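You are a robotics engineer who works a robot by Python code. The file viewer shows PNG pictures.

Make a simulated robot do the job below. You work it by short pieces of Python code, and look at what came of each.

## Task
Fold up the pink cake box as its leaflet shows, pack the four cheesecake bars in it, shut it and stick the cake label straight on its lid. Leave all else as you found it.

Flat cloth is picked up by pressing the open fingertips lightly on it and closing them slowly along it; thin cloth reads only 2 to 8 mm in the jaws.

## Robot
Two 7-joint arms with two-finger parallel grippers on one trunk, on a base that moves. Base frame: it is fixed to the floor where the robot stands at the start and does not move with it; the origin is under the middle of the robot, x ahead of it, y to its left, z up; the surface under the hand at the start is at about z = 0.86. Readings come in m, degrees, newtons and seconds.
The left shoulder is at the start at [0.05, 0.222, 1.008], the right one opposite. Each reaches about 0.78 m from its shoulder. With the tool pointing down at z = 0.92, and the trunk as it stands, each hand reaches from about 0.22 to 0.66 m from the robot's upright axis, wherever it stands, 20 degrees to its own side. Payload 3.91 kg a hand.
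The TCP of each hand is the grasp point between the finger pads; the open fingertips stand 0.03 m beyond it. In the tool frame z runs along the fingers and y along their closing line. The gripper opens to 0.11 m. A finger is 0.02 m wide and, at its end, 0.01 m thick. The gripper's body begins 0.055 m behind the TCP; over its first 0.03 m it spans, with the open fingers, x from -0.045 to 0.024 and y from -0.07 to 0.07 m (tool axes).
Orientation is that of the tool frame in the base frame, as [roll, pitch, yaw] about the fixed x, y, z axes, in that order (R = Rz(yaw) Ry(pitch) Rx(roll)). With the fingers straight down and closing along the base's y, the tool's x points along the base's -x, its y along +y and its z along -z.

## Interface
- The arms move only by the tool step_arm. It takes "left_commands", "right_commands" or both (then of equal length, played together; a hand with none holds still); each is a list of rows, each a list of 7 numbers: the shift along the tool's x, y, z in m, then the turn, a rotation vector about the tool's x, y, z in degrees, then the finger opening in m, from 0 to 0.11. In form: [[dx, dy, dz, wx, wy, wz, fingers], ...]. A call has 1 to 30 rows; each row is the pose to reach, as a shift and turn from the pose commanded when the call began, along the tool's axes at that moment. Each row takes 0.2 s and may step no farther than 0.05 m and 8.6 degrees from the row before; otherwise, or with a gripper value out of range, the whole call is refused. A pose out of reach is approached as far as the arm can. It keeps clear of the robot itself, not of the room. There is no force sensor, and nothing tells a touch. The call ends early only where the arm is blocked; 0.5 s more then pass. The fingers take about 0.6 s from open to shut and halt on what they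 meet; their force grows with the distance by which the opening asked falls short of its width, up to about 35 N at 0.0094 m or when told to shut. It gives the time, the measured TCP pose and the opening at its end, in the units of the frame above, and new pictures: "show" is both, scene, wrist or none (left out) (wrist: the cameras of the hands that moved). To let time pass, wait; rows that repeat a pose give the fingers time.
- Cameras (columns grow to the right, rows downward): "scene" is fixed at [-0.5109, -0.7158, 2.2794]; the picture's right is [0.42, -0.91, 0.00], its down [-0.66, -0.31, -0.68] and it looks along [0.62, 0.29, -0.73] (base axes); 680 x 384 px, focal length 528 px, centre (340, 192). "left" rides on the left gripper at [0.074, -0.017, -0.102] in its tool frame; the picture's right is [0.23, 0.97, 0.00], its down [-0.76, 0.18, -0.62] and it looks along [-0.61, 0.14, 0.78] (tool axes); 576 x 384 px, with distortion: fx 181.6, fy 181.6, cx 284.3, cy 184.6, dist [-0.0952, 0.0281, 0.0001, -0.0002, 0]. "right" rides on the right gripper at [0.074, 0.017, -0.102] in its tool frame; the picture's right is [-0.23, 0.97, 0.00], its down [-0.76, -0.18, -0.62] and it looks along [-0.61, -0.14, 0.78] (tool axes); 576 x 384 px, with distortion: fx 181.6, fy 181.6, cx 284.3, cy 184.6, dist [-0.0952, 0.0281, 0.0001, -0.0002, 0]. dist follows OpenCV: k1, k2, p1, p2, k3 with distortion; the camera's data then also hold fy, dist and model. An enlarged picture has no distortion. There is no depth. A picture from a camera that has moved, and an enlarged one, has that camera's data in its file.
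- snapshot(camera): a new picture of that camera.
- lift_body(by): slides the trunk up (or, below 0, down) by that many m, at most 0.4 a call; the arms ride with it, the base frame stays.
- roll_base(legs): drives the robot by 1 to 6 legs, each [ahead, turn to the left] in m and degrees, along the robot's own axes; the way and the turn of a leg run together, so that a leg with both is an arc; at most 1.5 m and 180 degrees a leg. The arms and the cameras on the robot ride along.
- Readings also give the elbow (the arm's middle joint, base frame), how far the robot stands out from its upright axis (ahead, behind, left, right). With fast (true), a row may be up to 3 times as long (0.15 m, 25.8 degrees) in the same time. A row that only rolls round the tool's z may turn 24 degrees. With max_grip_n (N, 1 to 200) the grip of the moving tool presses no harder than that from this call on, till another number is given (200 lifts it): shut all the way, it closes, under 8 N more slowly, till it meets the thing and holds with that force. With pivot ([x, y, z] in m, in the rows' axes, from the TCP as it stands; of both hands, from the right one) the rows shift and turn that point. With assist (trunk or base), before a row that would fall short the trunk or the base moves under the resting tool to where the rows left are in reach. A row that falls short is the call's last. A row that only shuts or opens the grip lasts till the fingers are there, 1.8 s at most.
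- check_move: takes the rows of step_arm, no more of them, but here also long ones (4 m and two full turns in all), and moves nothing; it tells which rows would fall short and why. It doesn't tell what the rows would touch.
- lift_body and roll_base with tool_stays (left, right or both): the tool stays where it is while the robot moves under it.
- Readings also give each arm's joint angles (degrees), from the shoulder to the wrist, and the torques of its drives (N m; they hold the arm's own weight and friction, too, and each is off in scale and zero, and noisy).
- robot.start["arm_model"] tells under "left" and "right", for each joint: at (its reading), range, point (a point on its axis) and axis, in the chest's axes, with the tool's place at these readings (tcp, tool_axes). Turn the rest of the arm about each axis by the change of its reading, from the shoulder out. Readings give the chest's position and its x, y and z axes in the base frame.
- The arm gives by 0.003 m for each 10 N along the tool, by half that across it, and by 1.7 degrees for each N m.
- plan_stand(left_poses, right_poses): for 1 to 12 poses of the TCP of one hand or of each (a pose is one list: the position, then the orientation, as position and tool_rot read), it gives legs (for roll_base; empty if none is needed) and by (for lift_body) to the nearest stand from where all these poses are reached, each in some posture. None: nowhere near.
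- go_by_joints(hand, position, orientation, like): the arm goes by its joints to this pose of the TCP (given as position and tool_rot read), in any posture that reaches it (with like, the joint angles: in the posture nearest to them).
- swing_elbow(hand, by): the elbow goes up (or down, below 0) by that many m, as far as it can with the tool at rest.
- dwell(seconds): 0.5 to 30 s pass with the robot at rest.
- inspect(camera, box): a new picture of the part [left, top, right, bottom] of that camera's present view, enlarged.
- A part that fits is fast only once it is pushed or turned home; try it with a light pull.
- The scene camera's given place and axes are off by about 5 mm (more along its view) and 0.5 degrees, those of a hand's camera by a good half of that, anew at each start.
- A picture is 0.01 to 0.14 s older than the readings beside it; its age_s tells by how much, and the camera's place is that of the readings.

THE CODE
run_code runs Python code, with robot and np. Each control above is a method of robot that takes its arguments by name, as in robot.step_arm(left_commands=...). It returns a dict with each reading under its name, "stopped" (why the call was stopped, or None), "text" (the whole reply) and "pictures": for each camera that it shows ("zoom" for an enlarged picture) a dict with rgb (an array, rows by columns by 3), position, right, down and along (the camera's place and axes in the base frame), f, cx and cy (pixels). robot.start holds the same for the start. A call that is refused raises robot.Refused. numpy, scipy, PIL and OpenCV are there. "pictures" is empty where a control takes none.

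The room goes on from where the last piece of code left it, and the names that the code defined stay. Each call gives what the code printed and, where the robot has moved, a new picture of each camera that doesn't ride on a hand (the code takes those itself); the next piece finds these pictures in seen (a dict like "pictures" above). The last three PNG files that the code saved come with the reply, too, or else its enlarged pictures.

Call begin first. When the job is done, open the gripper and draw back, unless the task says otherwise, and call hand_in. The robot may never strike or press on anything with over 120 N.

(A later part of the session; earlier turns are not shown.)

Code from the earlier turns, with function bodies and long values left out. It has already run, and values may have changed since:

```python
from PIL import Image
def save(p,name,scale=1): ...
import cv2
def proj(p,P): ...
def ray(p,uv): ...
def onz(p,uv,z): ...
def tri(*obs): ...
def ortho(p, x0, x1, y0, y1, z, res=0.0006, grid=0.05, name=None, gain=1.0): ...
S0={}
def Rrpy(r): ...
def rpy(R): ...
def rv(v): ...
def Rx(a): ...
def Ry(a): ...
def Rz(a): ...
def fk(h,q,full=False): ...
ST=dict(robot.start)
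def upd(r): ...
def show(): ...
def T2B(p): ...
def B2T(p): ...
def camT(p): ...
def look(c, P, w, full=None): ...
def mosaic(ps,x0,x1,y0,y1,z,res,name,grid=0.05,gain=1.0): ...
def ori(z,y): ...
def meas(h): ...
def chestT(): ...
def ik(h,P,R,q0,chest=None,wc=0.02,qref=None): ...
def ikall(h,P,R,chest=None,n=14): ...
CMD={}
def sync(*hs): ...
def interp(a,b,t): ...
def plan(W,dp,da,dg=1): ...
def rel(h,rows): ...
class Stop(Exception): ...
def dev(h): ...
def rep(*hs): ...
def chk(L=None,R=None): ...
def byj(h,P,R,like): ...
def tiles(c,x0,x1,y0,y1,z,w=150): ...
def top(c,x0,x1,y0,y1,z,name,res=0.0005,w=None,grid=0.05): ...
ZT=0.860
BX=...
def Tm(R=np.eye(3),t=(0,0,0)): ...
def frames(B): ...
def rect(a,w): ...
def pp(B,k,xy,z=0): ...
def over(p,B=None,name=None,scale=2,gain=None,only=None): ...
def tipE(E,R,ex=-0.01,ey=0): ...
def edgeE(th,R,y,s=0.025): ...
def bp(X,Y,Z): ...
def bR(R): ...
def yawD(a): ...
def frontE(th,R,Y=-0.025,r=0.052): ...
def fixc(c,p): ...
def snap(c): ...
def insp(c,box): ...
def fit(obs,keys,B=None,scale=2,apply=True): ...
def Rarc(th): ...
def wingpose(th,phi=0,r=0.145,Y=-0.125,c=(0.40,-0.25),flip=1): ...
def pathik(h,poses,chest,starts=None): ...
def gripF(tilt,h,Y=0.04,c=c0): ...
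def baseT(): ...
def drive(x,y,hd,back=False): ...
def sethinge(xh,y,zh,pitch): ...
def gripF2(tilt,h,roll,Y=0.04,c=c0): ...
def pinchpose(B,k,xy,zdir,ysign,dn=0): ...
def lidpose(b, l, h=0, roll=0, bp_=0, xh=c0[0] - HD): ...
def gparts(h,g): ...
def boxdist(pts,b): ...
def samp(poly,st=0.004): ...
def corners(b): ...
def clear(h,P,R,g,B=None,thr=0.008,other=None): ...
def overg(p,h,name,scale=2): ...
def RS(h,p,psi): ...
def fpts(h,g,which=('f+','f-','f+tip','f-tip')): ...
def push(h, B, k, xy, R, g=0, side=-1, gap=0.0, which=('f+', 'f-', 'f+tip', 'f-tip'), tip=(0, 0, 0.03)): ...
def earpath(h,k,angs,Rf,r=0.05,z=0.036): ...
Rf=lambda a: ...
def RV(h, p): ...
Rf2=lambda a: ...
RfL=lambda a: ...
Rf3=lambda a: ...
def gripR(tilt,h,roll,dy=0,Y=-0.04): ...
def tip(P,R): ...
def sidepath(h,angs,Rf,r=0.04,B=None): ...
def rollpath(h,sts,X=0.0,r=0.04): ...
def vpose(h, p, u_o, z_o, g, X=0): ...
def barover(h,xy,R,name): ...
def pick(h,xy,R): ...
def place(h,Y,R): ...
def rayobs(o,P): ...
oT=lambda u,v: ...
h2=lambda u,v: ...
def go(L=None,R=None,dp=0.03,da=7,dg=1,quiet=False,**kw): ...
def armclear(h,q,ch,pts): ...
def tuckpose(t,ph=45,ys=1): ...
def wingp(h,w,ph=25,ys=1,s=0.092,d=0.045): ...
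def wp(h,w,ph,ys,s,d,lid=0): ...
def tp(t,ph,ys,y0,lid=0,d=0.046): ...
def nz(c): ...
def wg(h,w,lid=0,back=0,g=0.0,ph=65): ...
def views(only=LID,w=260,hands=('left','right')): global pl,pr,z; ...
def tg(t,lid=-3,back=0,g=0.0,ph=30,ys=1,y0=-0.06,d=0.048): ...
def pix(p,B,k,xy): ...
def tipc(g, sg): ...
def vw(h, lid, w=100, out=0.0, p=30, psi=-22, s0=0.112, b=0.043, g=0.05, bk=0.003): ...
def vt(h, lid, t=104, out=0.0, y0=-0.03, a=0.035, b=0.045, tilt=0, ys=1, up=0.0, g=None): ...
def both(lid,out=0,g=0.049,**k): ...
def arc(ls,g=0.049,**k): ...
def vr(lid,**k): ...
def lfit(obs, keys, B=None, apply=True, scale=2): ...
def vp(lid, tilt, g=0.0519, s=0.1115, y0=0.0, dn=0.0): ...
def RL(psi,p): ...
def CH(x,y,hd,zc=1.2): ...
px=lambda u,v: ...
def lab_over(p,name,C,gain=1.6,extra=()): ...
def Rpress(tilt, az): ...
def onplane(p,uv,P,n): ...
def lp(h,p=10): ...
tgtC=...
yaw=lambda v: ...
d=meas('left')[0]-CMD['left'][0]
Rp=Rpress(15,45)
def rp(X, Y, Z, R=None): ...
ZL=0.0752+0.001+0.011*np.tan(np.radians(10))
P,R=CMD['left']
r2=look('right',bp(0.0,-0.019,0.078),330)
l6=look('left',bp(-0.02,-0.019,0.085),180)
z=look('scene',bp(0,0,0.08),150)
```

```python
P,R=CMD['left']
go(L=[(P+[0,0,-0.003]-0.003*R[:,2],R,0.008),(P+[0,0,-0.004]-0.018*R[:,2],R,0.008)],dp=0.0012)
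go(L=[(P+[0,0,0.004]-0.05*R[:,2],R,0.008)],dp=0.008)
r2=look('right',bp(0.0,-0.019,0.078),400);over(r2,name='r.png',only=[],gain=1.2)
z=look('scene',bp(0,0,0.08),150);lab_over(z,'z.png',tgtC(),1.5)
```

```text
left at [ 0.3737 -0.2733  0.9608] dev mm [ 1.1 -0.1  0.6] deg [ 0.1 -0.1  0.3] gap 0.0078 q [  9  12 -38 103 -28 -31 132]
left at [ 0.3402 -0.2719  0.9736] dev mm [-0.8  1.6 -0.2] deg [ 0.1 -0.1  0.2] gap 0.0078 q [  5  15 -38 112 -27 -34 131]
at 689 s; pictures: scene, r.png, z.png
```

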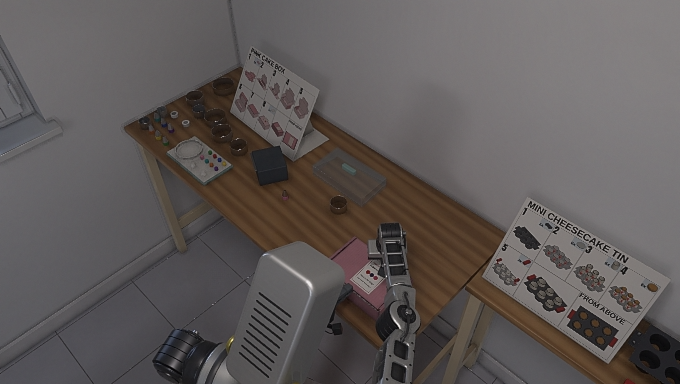

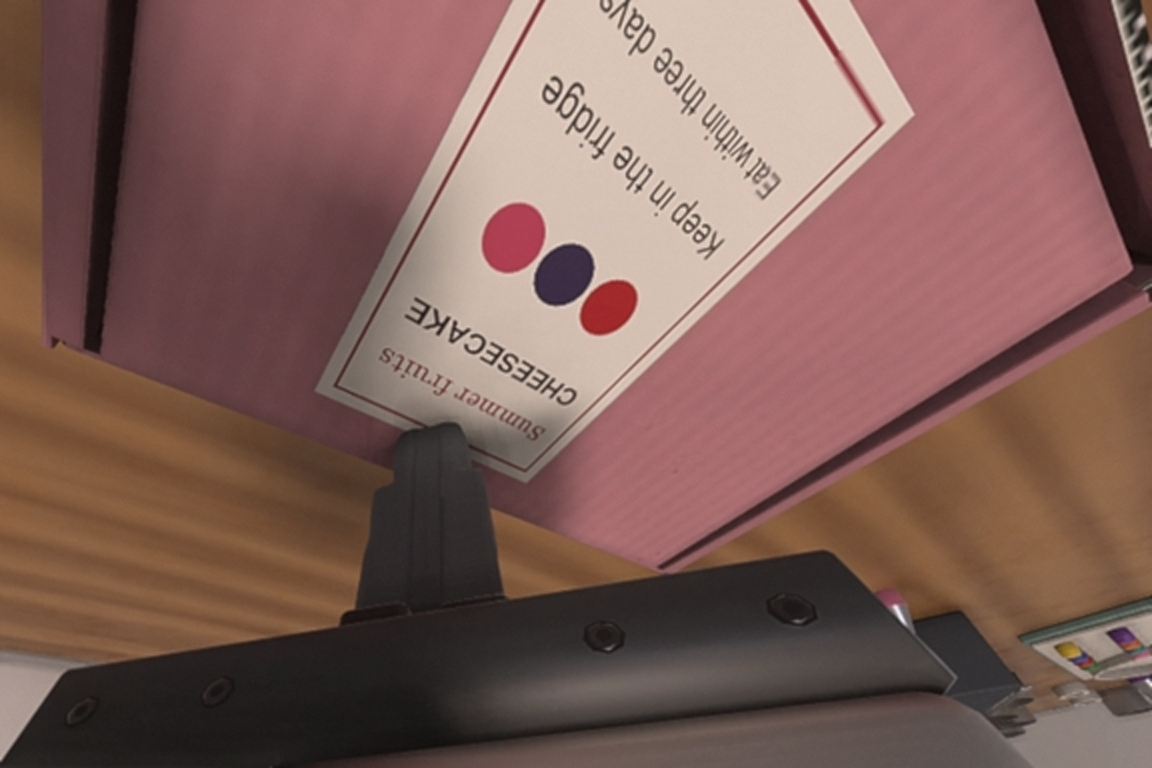

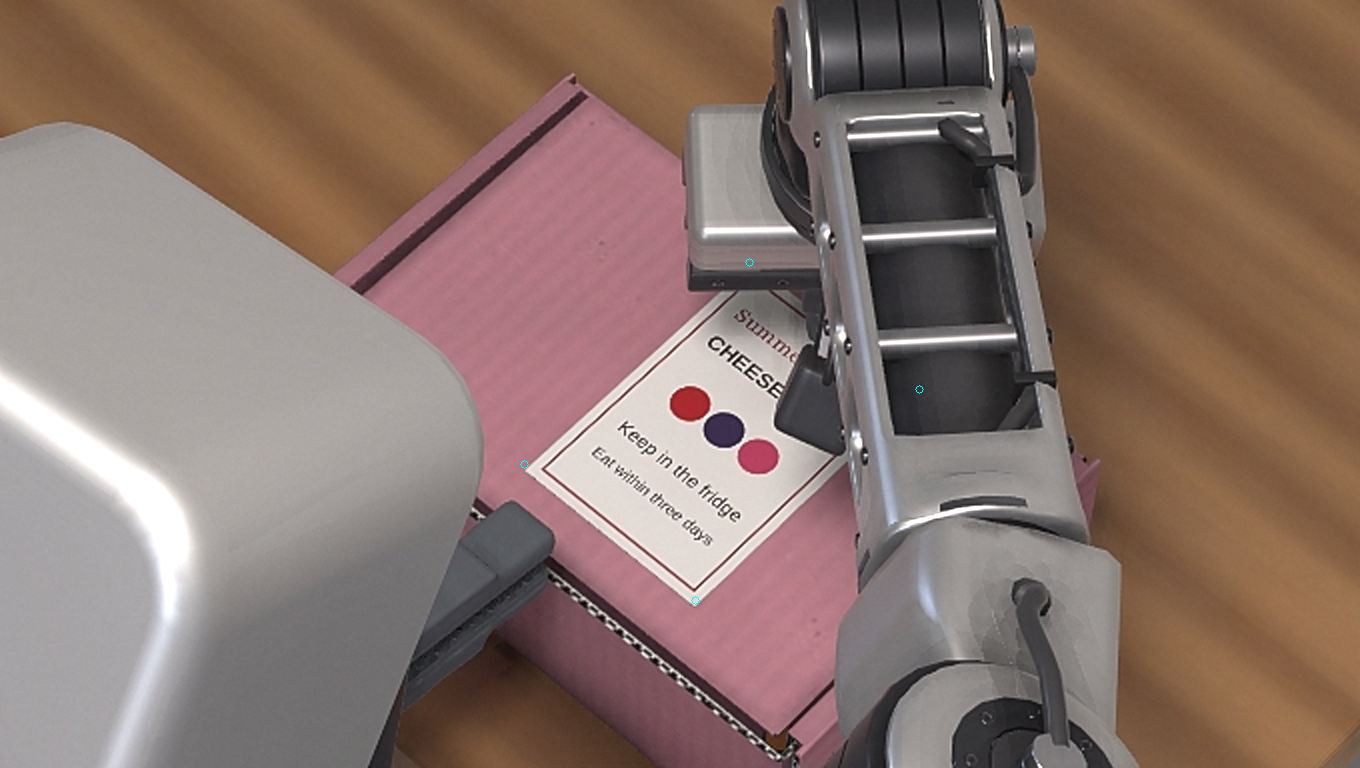

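```python
go(L=[([0.33,-0.22,1.03],None,0.03),([0.33,-0.05,1.06],RL(0,30),0.06)])
Rp=Rpress(8,45)
def pr_(X,Y,dz):
    c=np.array([[x,y,0.03] for x in(-.0105,.0105) for y in(-.0085,.0085)])@Rp.T
    low=c[np.argsort(c[:,2])[:2]].mean(0)
    return bp(X,Y,0.0757-0.02*(0.057-X)+dz)-low,Rp,0.0
pts=[(0,0),(0.038,-0.022),(0.038,0.022),(0,0.024),(-0.04,0.022),(-0.04,0),(-0.04,-0.022),(0,-0.024),(0,0)]
P,R=CMD['right']
r=chk(R=[(P+[0,0,0.015],R,0.0)]+[pr_(X,Y-0.0193,d) for X,Y in pts for d in (0.01,-0.005,0.01)])
if 'every row' in r['text']:
    go(R=[(P+[0,0,0.015],R,0.0)],dp=0.005,quiet=True)
    for X,Y in pts:
        go(R=[pr_(X,Y-0.0193,0.010)],dp=0.02,quiet=True);t0_=ST['right_joint torques'][0]
        go(R=[pr_(X,Y-0.0193,0.002),pr_(X,Y-0.0193,-0.005)],dp=0.003,quiet=True)
        upd(robot.dwell(seconds=0.8))
        print((X,Y),((meas('right')[0]-CMD['right'][0])*1000).round(1),'dT',round(t0_-ST['right_joint torques'][0],1))
        go(R=[pr_(X,Y-0.0193,0.010)],dp=0.005,quiet=True)
    go(R=[pr_(0,-0.0193,0.06),([0.53,-0.45,1.10],Rpress(15,45),0.0)])
z=look('scene',bp(0,0,0.08),150);lab_over(z,'z.png',tgtC(),1.5)
```

```text
left at [ 0.3297 -0.0501  1.0593] dev mm [-0.3 -0.1 -0.7] deg [-0.1  0.  -0. ] gap 0.06 q [ 32  57 -34 112  44 -46 114]
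right hand would fall short: row 8, 9, 10, 12 (row 8: the arm is stretched; short by 0.044 m and 0.0 degrees; another posture of the arm reaches the last pose; with assist the robot looks for a place from which the rows are in reach)
at 691 s; pictures: scene, z.png
```

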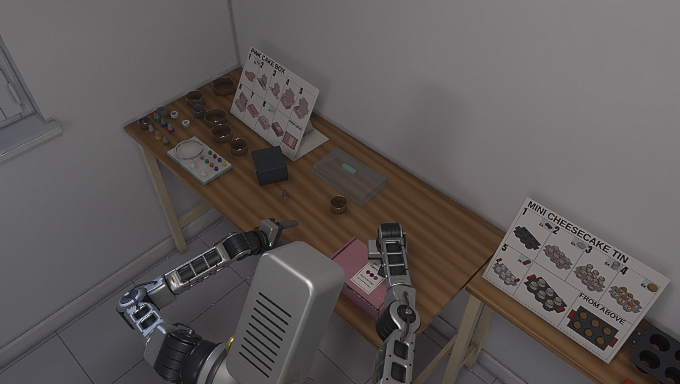

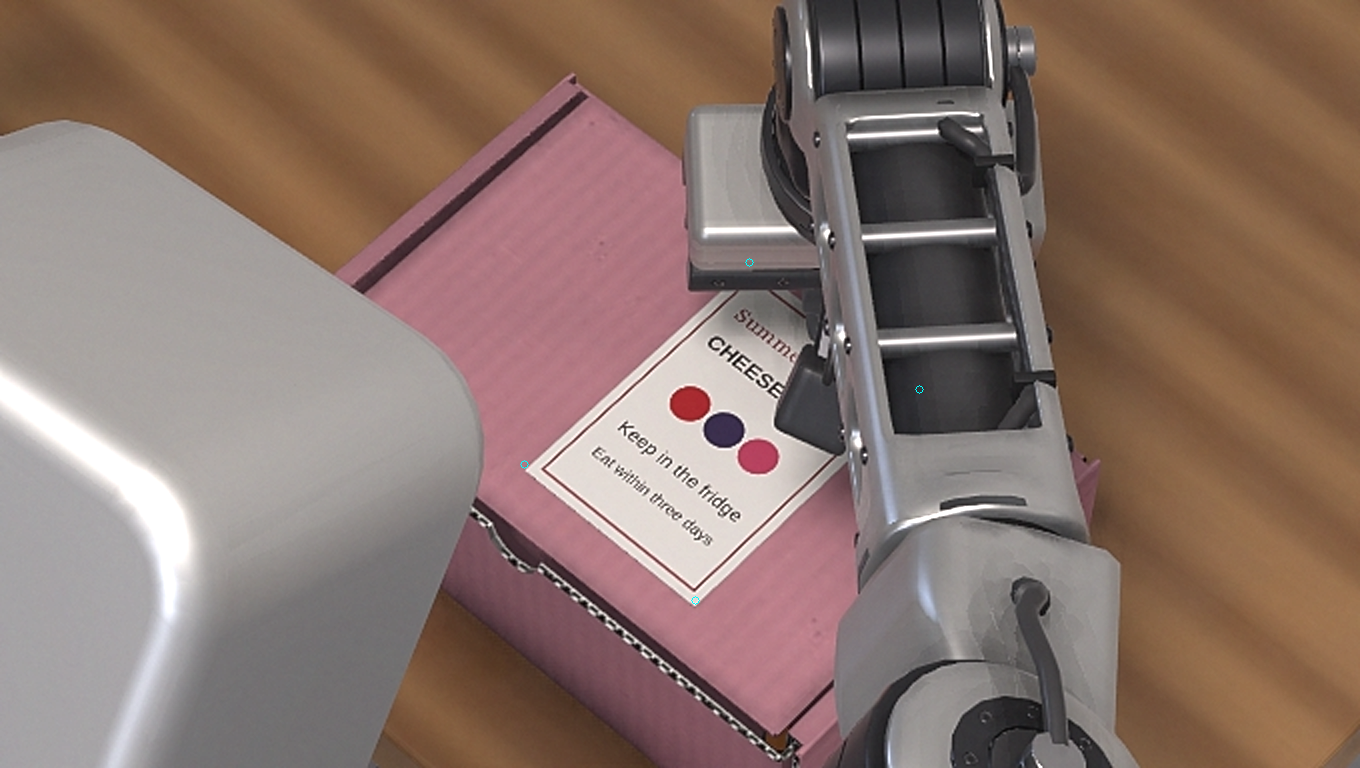

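```python
Rp=Rpress(23,45)
P,R=CMD['right']
r=chk(R=[(P+[0,0,0.015],R,0.0)]+[pr_(X,Y-0.0193,d) for X,Y in pts for d in (0.01,-0.005,0.01)])
if 'every row' in r['text']:
    go(R=[(P+[0,0,0.015],R,0.0)],dp=0.005,quiet=True)
    for X,Y in pts:
        go(R=[pr_(X,Y-0.0193,0.010)],dp=0.02,quiet=True);t0_=ST['right_joint torques'][0]
        go(R=[pr_(X,Y-0.0193,0.002),pr_(X,Y-0.0193,-0.005)],dp=0.003,quiet=True)
        upd(robot.dwell(seconds=0.8))
        print((X,Y),((meas('right')[0]-CMD['right'][0])*1000).round(1),'dT',round(t0_-ST['right_joint torques'][0],1))
        go(R=[pr_(X,Y-0.0193,0.010)],dp=0.005,quiet=True)
    go(R=[pr_(0,-0.0193,0.06),([0.53,-0.45,1.10],Rpress(15,45),0.0)])
z=look('scene',bp(0,0,0.08),150);lab_over(z,'z.png',tgtC(),1.5)
```

```text
every row is in reach
(0, 0) [-1.6 -0.1  4.8] dT 3.2
(0.038, -0.022) [-1.4  0.1  4.3] dT 3.5
(0.038, 0.022) [-0.5  0.3  5. ] dT 3.3
(0, 0.024) [-0.1 -0.3  4.9] dT 2.8
(-0.04, 0.022) [0.2 0.9 4.6] dT 2.0
(-0.04, 0) [-0.4  1.8  4.6] dT 2.0
(-0.04, -0.022) [-0.7  0.2  3.9] dT 2.2
(0, -0.024) [0.8 0.2 3.5] dT 2.7
(0, 0) [-1.3  2.   4.5] dT 1.8
right at [ 0.5284 -0.4484  1.1013] dev mm [-1.6  1.6  1.3] deg [-0.3  0.   0.2] gap 0.0 q [ 83  31 -68  70  74 -90  10]
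at 731 s; pictures: scene, z.png
```

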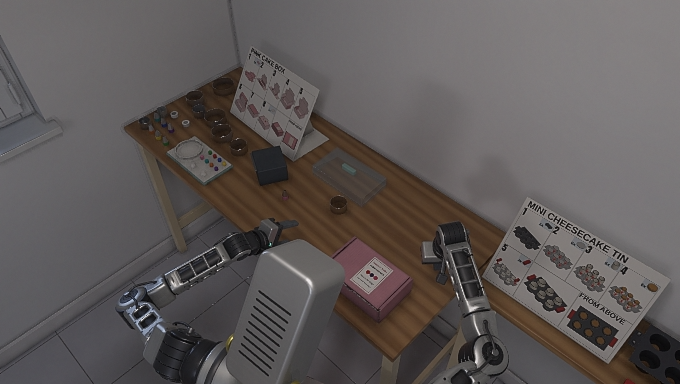

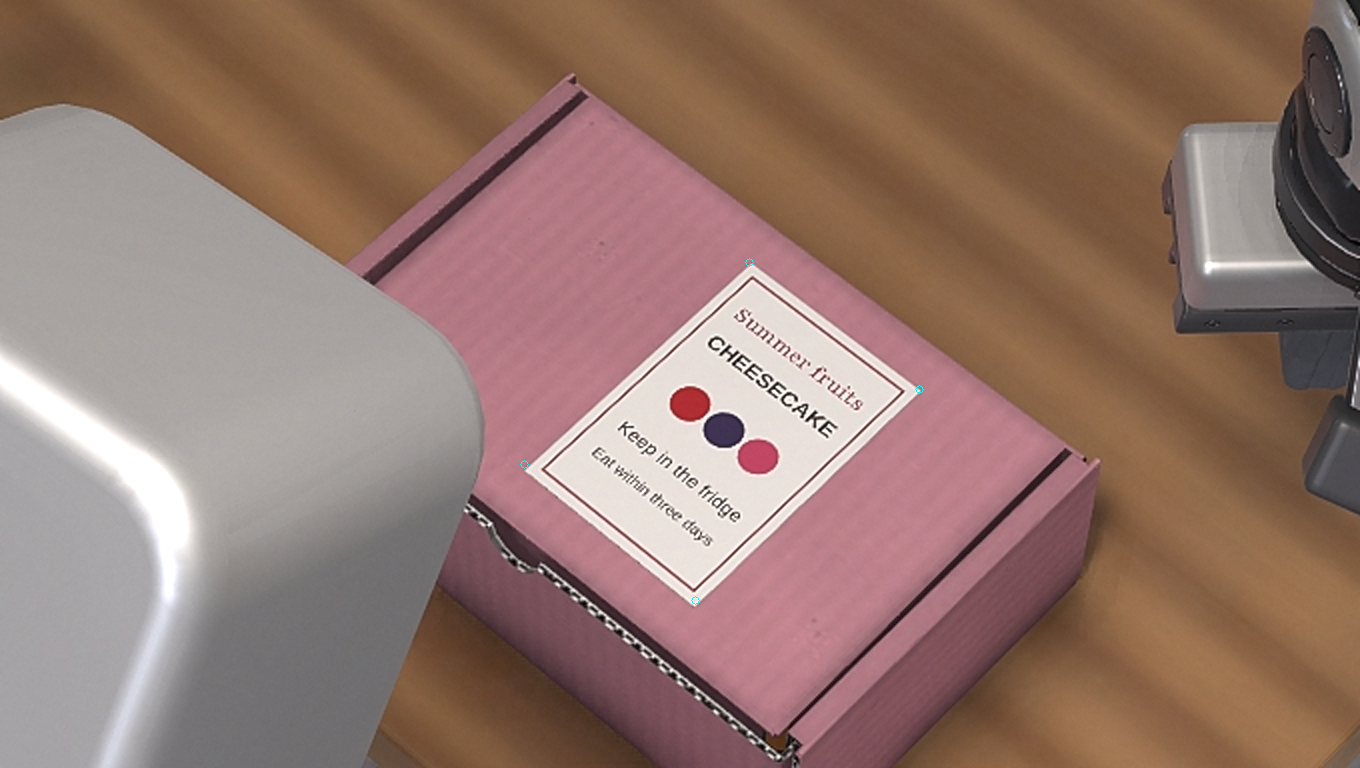

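```python
Rf=RL(0,15)
def fp(X): # closed left fingertips at the front wall's outer face
    c=np.array([[x,y,0.03] for x in(-.0105,.0105) for y in(-.008,.008)])@Rf.T
    lead=c[np.argsort(-c[:,0])[:2]].mean(0)
    return bp(X,0.035,0.062)-lead,Rf,0.0
print(clear('left',*fp(-0.088),thr=0.012,other=pr_(0,-0.0193,0)))
Lw=[([0.31,-0.18,1.0],Rf,0.0),fp(-0.105),fp(-0.088)]
r=chk(L=Lw+[fp(-0.076)])
if 'every row' in r['text']:
    go(L=Lw,dp=0.015)
    go(R=[pr_(0,-0.0193,0.06),pr_(0,-0.0193,0.010)],dp=0.02,quiet=True);t0_=ST['right_joint torques'][0]
    go(R=[pr_(0,-0.0193,0.002),pr_(0,-0.0193,-0.009)],dp=0.003,quiet=True);upd(robot.dwell(seconds=2))
    print(((meas('right')[0]-CMD['right'][0])*1000).round(1),'dT',round(t0_-ST['right_joint torques'][0],1))
    z=look('scene',bp(-0.07,-0.09,0.06),60);over(z,name='a.png',only=[],scale=1)
    go(L=[fp(-0.0765)],dp=0.0015)
    z=look('scene',bp(-0.07,-0.09,0.06),60);over(z,name='b.png',only=[],scale=1)
    go(L=[fp(-0.088)],dp=0.002,quiet=True);go(L=[fp(-0.11)],quiet=True)
    z=look('scene',bp(-0.07,-0.09,0.06),60);over(z,name='c.png',only=[],scale=1)
    go(R=[pr_(0,-0.0193,0.010)],dp=0.004,quiet=True)
    go(R=[pr_(0,-0.0193,0.06),([0.53,-0.45,1.10],Rpress(15,45),0.0)])
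```

```text
{'f+tip:f': 9, 'f-tip:f': 5}
every row is in reach
left at [ 0.3453 -0.2193  0.9214] dev mm [ 0.4  0.4 -0.6] deg [0.1 0.2 0.2] gap 0.0002 q [  5  20 -33 103 -17 -26 127]
[-0.7  0.1  8.1] dT 5.1
left at [ 0.3548 -0.2199  0.9229] dev mm [-1.6 -0.2  0.9] deg [0.1 0.  0.1] gap 0.0002 q [  7  19 -34 101 -16 -26 127]
right at [ 0.5288 -0.45    1.1019] dev mm [-1.2 -0.   1.9] deg [-0.1  0.2  0.1] gap 0.0 q [ 82  31 -66  69  74 -91  10]
at 750 s; pictures: scene, a.png, b.png, c.png
```

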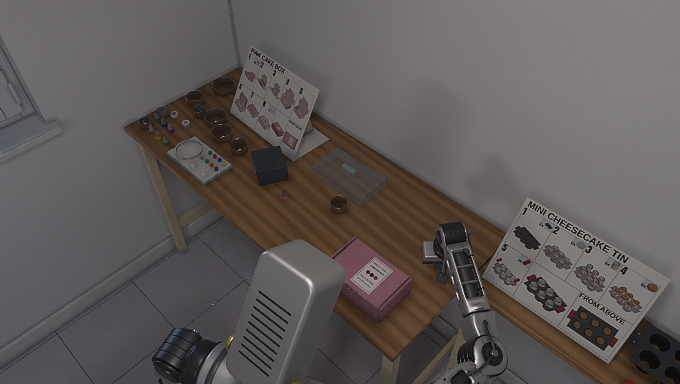

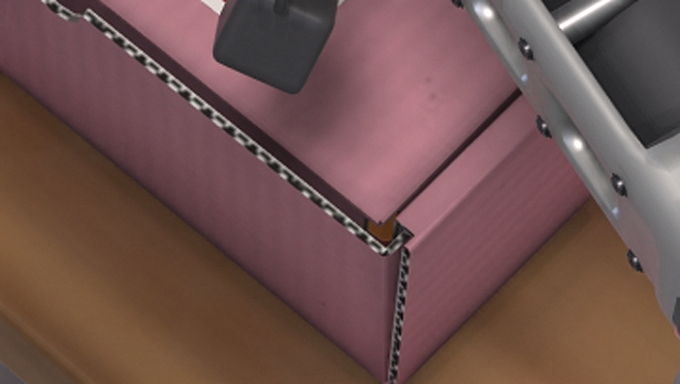

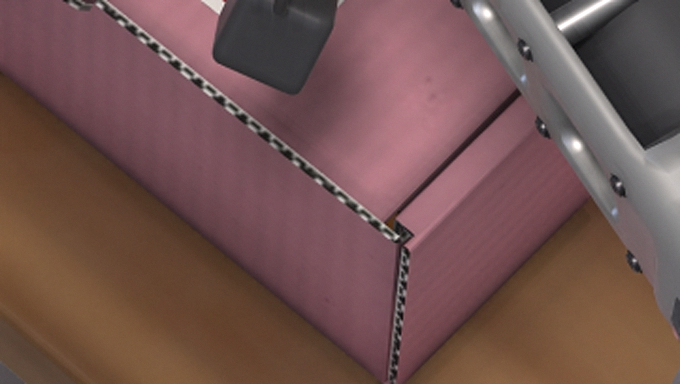

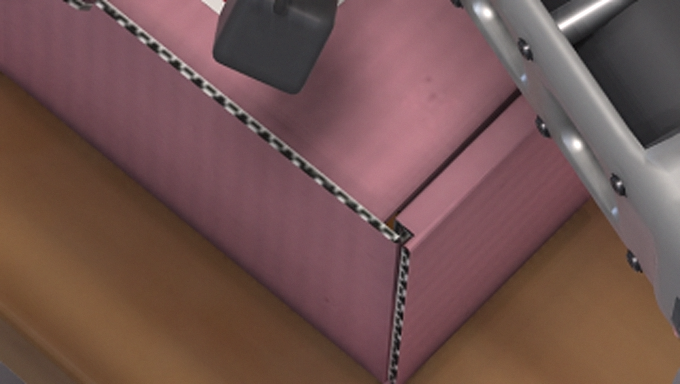

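```python
go(L=[([0.31,-0.20,1.0],None,0.06),([0.30,-0.05,1.08],RL(0,35),0.11)],R=[([0.50,-0.42,1.14],Rpress(15,45),0.11),([0.44,-0.36,1.16],Rpress(0,20),0.11)],max_grip_n=200)
pr=snap('right');over(pr,name='r.png',only=[],gain=1.1)
go(R=[([0.36,-0.58,1.14],Rpress(5,20),0.11)])
r=upd(robot.roll_base(legs=[[-0.12,0]]));sync();print(r['stopped'],baseT())
upd(robot.dwell(seconds=15))
ZF=look('scene',bp(0,0,0.05),130);over(ZF,name='z.png',only=[],gain=1.6)
print(type(S0),len(S0))
bxs=[[110,60,260,170],[220,120,400,250],[380,170,560,330],[480,190,680,384]]
S1=[insp('scene',b) for b in bxs]
g=lambda p:np.clip((p['rgb'] if isinstance(p,dict) else p)*1.6,0,255).astype(np.uint8)
S0l=list(S0.values()) if isinstance(S0,dict) else S0
Image.fromarray(np.vstack([np.hstack([g(a),g(b)]) for a,b in zip(S0l,S1)])).save('cmp.png')
```

```text
left at [ 0.3014 -0.0505  1.0798] dev mm [ 1.4 -0.5 -0.2] deg [ 0.   0.1 -0.1] gap 0.1098 q [ 31  60 -29 117  50 -54 112]
right at [ 0.4382 -0.3586  1.1622] dev mm [-1.8  1.4  2.2] deg [-0.  -0.  -0.2] gap 0.1102 q [  96   13  -77   60   88 -106   48]
right at [ 0.359  -0.5784  1.1411] dev mm [-1.   1.6  1.1] deg [ 0.   0.  -0.1] gap 0.1102 q [  94   62  -76  117   96 -101   56]
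None (np.float64(-0.20894911389854193), np.float64(-0.5149952211438608), 20.15)
<class 'dict'> 4
at 771 s; pictures: scene, r.png, z.png, cmp.png
```

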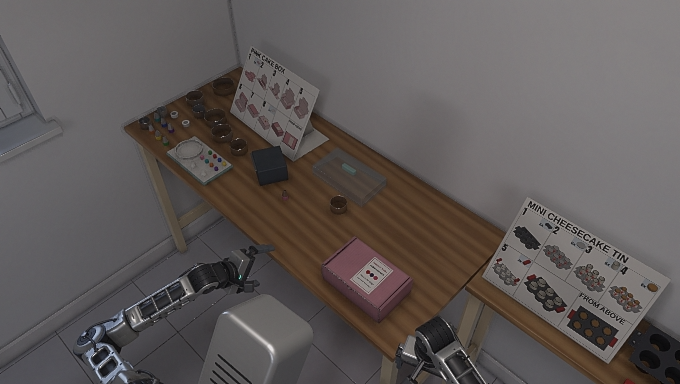

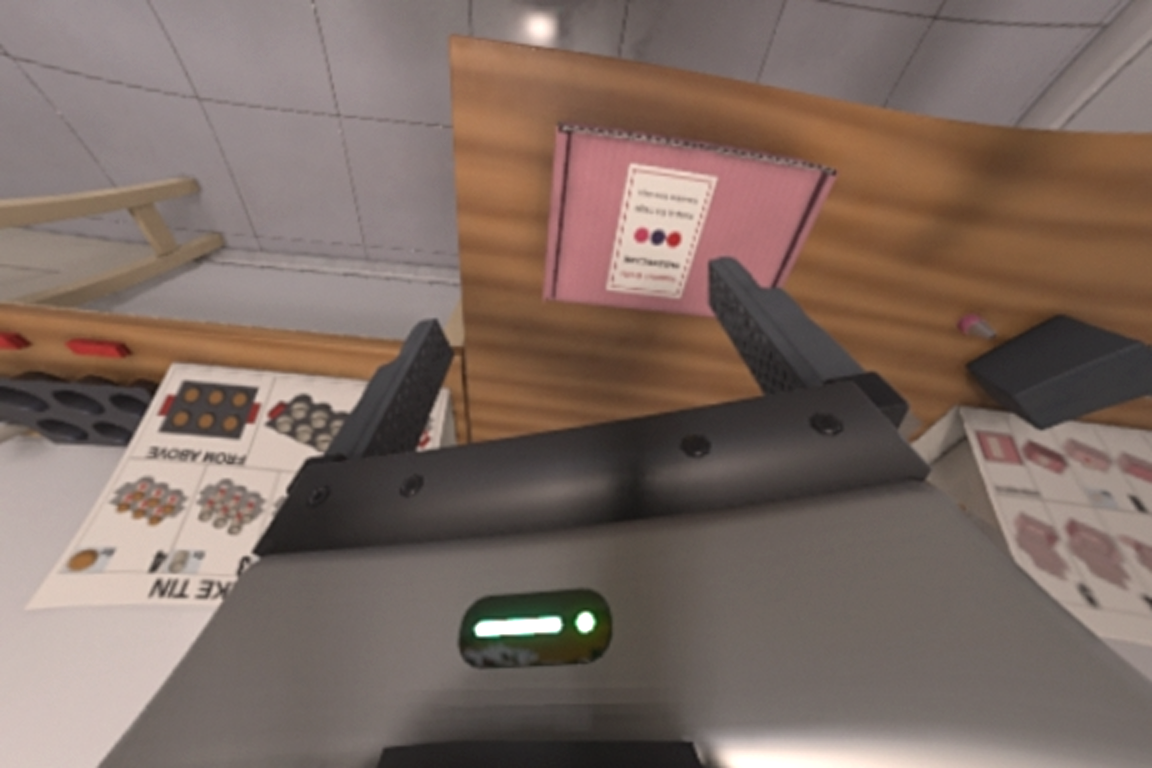

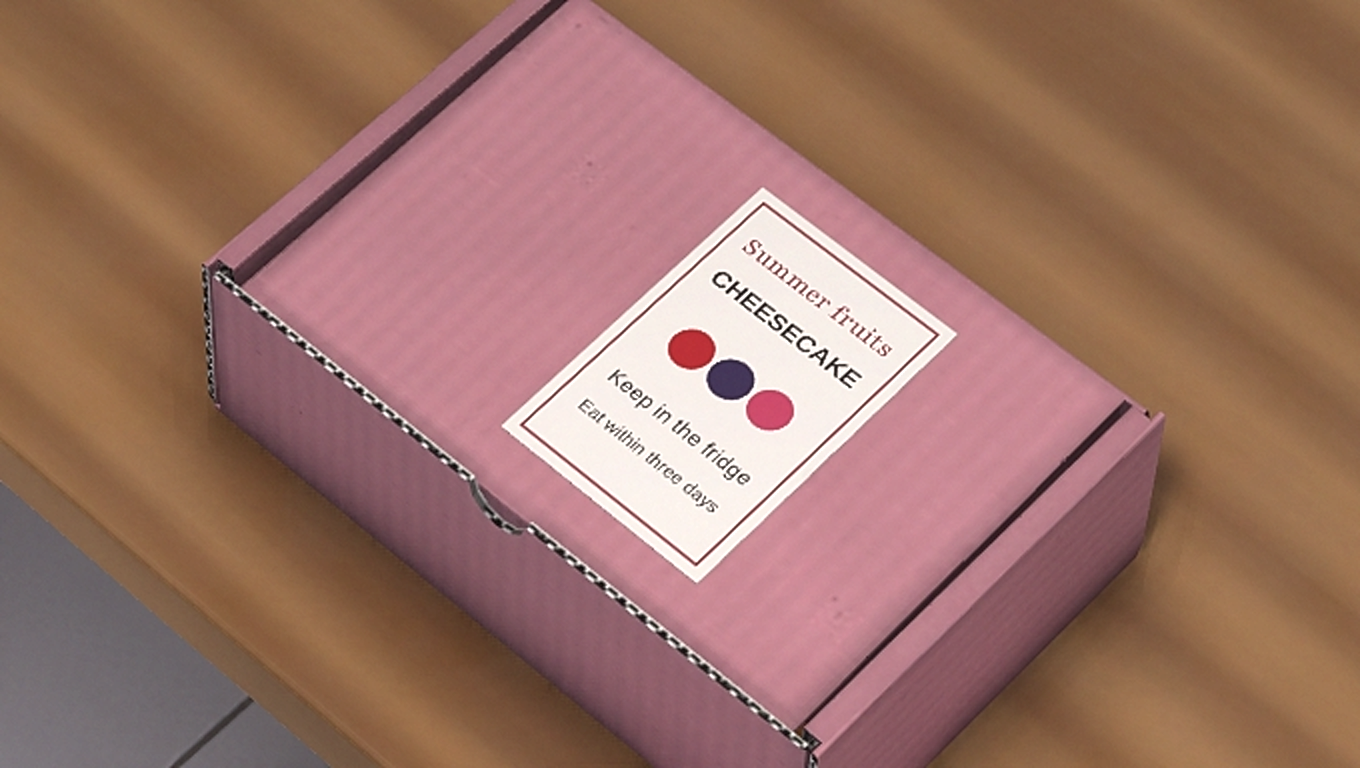

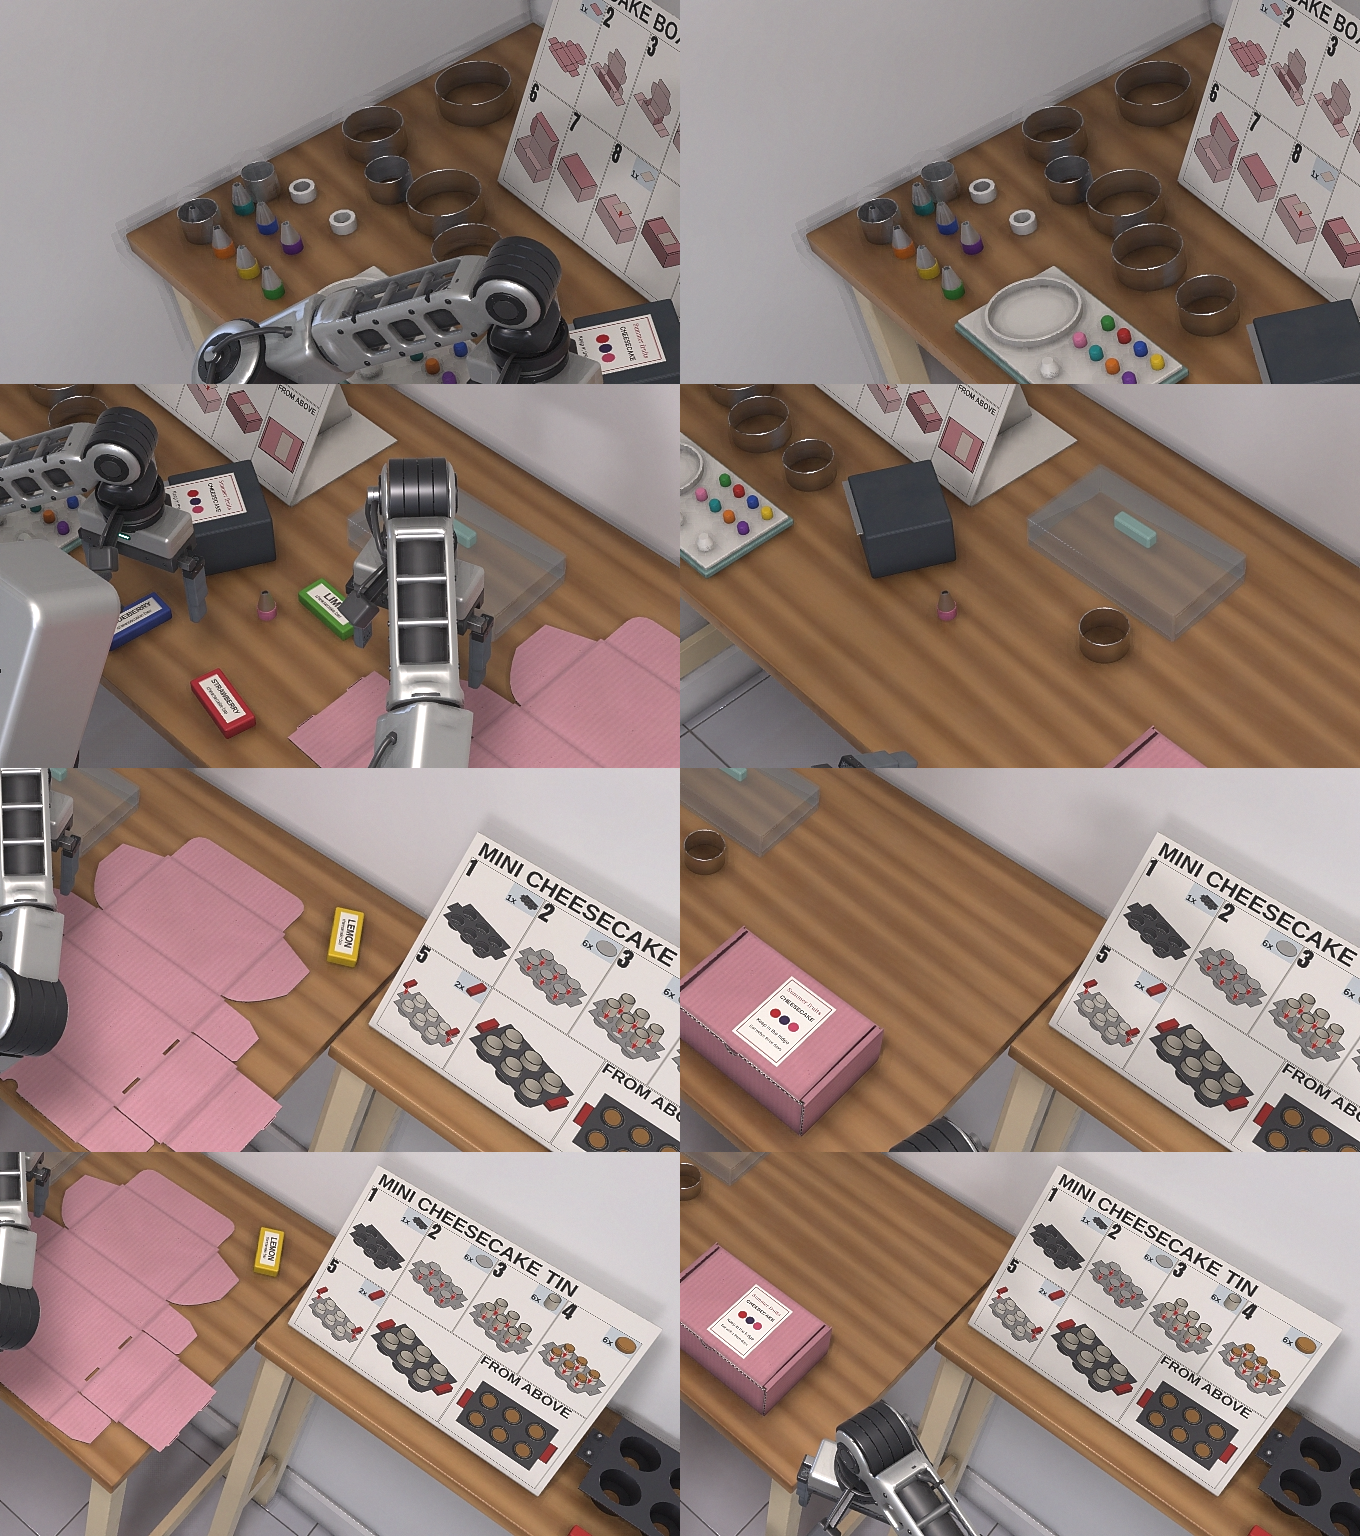

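```python
ZF=look('scene',bp(0,0,0.06),150)
rgb=ZF['rgb'].astype(float);m=((rgb[...,1]>0.85*rgb[...,0])&(rgb[...,1]>110)).astype(np.uint8)
n,lab,stt,cen=cv2.connectedComponentsWithStats(cv2.morphologyEx(m,cv2.MORPH_CLOSE,np.ones((5,5),np.uint8)))
u0=proj(ZF,bp(0,-0.0193,0.075));i=lab[int(u0[1])+25,int(u0[0])-10] or 1+np.argmax(stt[1:,4])
cnt=max(cv2.findContours((lab==i).astype(np.uint8),cv2.RETR_EXTERNAL,cv2.CHAIN_APPROX_NONE)[0],key=len)[:,0,:]
def onlid(uv):
    X=onz(ZF,uv,0.934)
    for _ in range(2): X=onz(ZF,uv,ZT+0.0757-0.022*(0.057-(X[0]-BX['x'])))
    return X
Wd=np.array([onlid(c.astype(float))[:2] for c in cnt])
(cx,cy),(w,h),a=cv2.minAreaRect((Wd*1000).astype(np.float32));print('label centre',cx/1000,cy/1000,'size',w,h,'angle',a)
print('offset from box centre mm',cx-BX['x']*1000,cy-BX['y']*1000)
BX.update(f=90);over(ZF,name='z.png',only=['lid','f','sr','tl'],gain=1.5)
```

```text
label centre 0.4641641845703125 -0.2744256286621094 size 114.86234283447266 75.94438171386719 angle 0.05665002018213272
offset from box centre mm 0.1641845703125 -19.82562866210938
at 771 s; pictures: z.png
```

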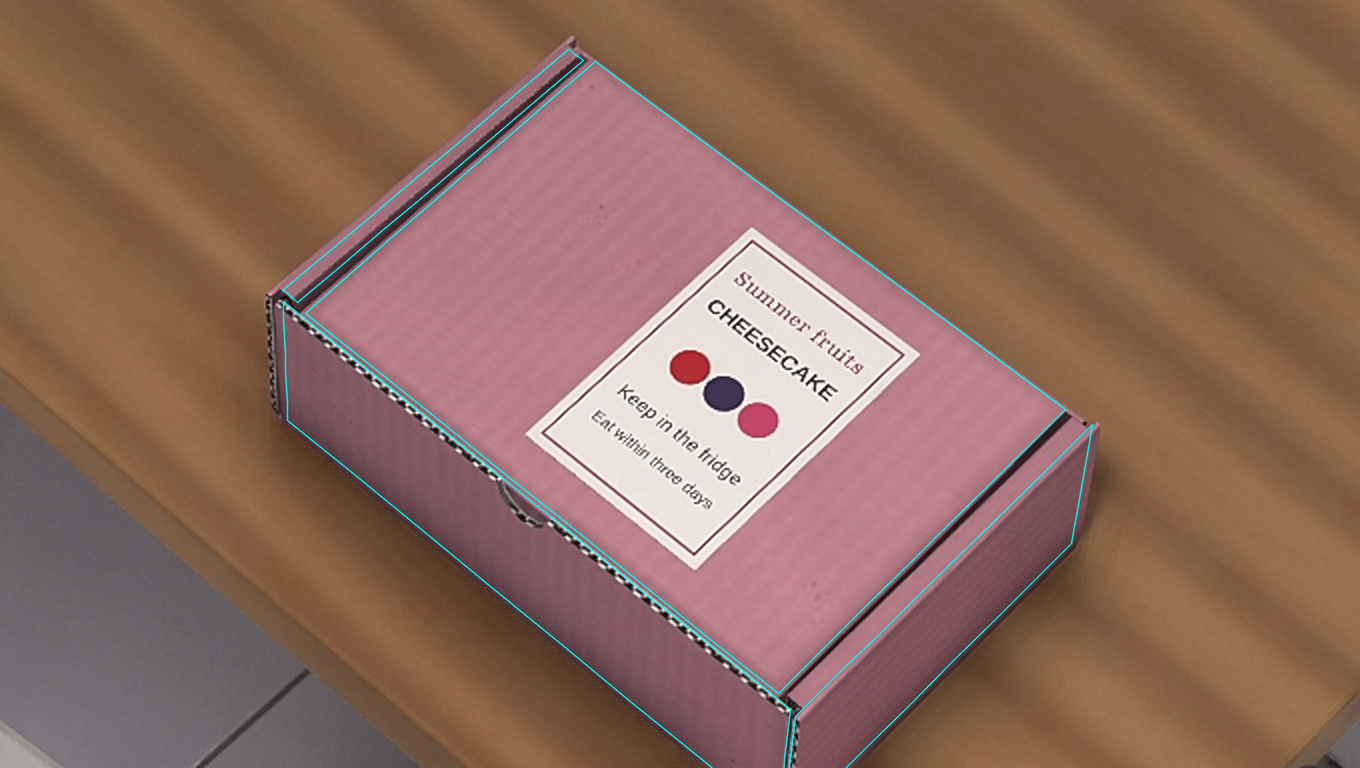

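Request:
hand_in()

```text
Handed in.
```

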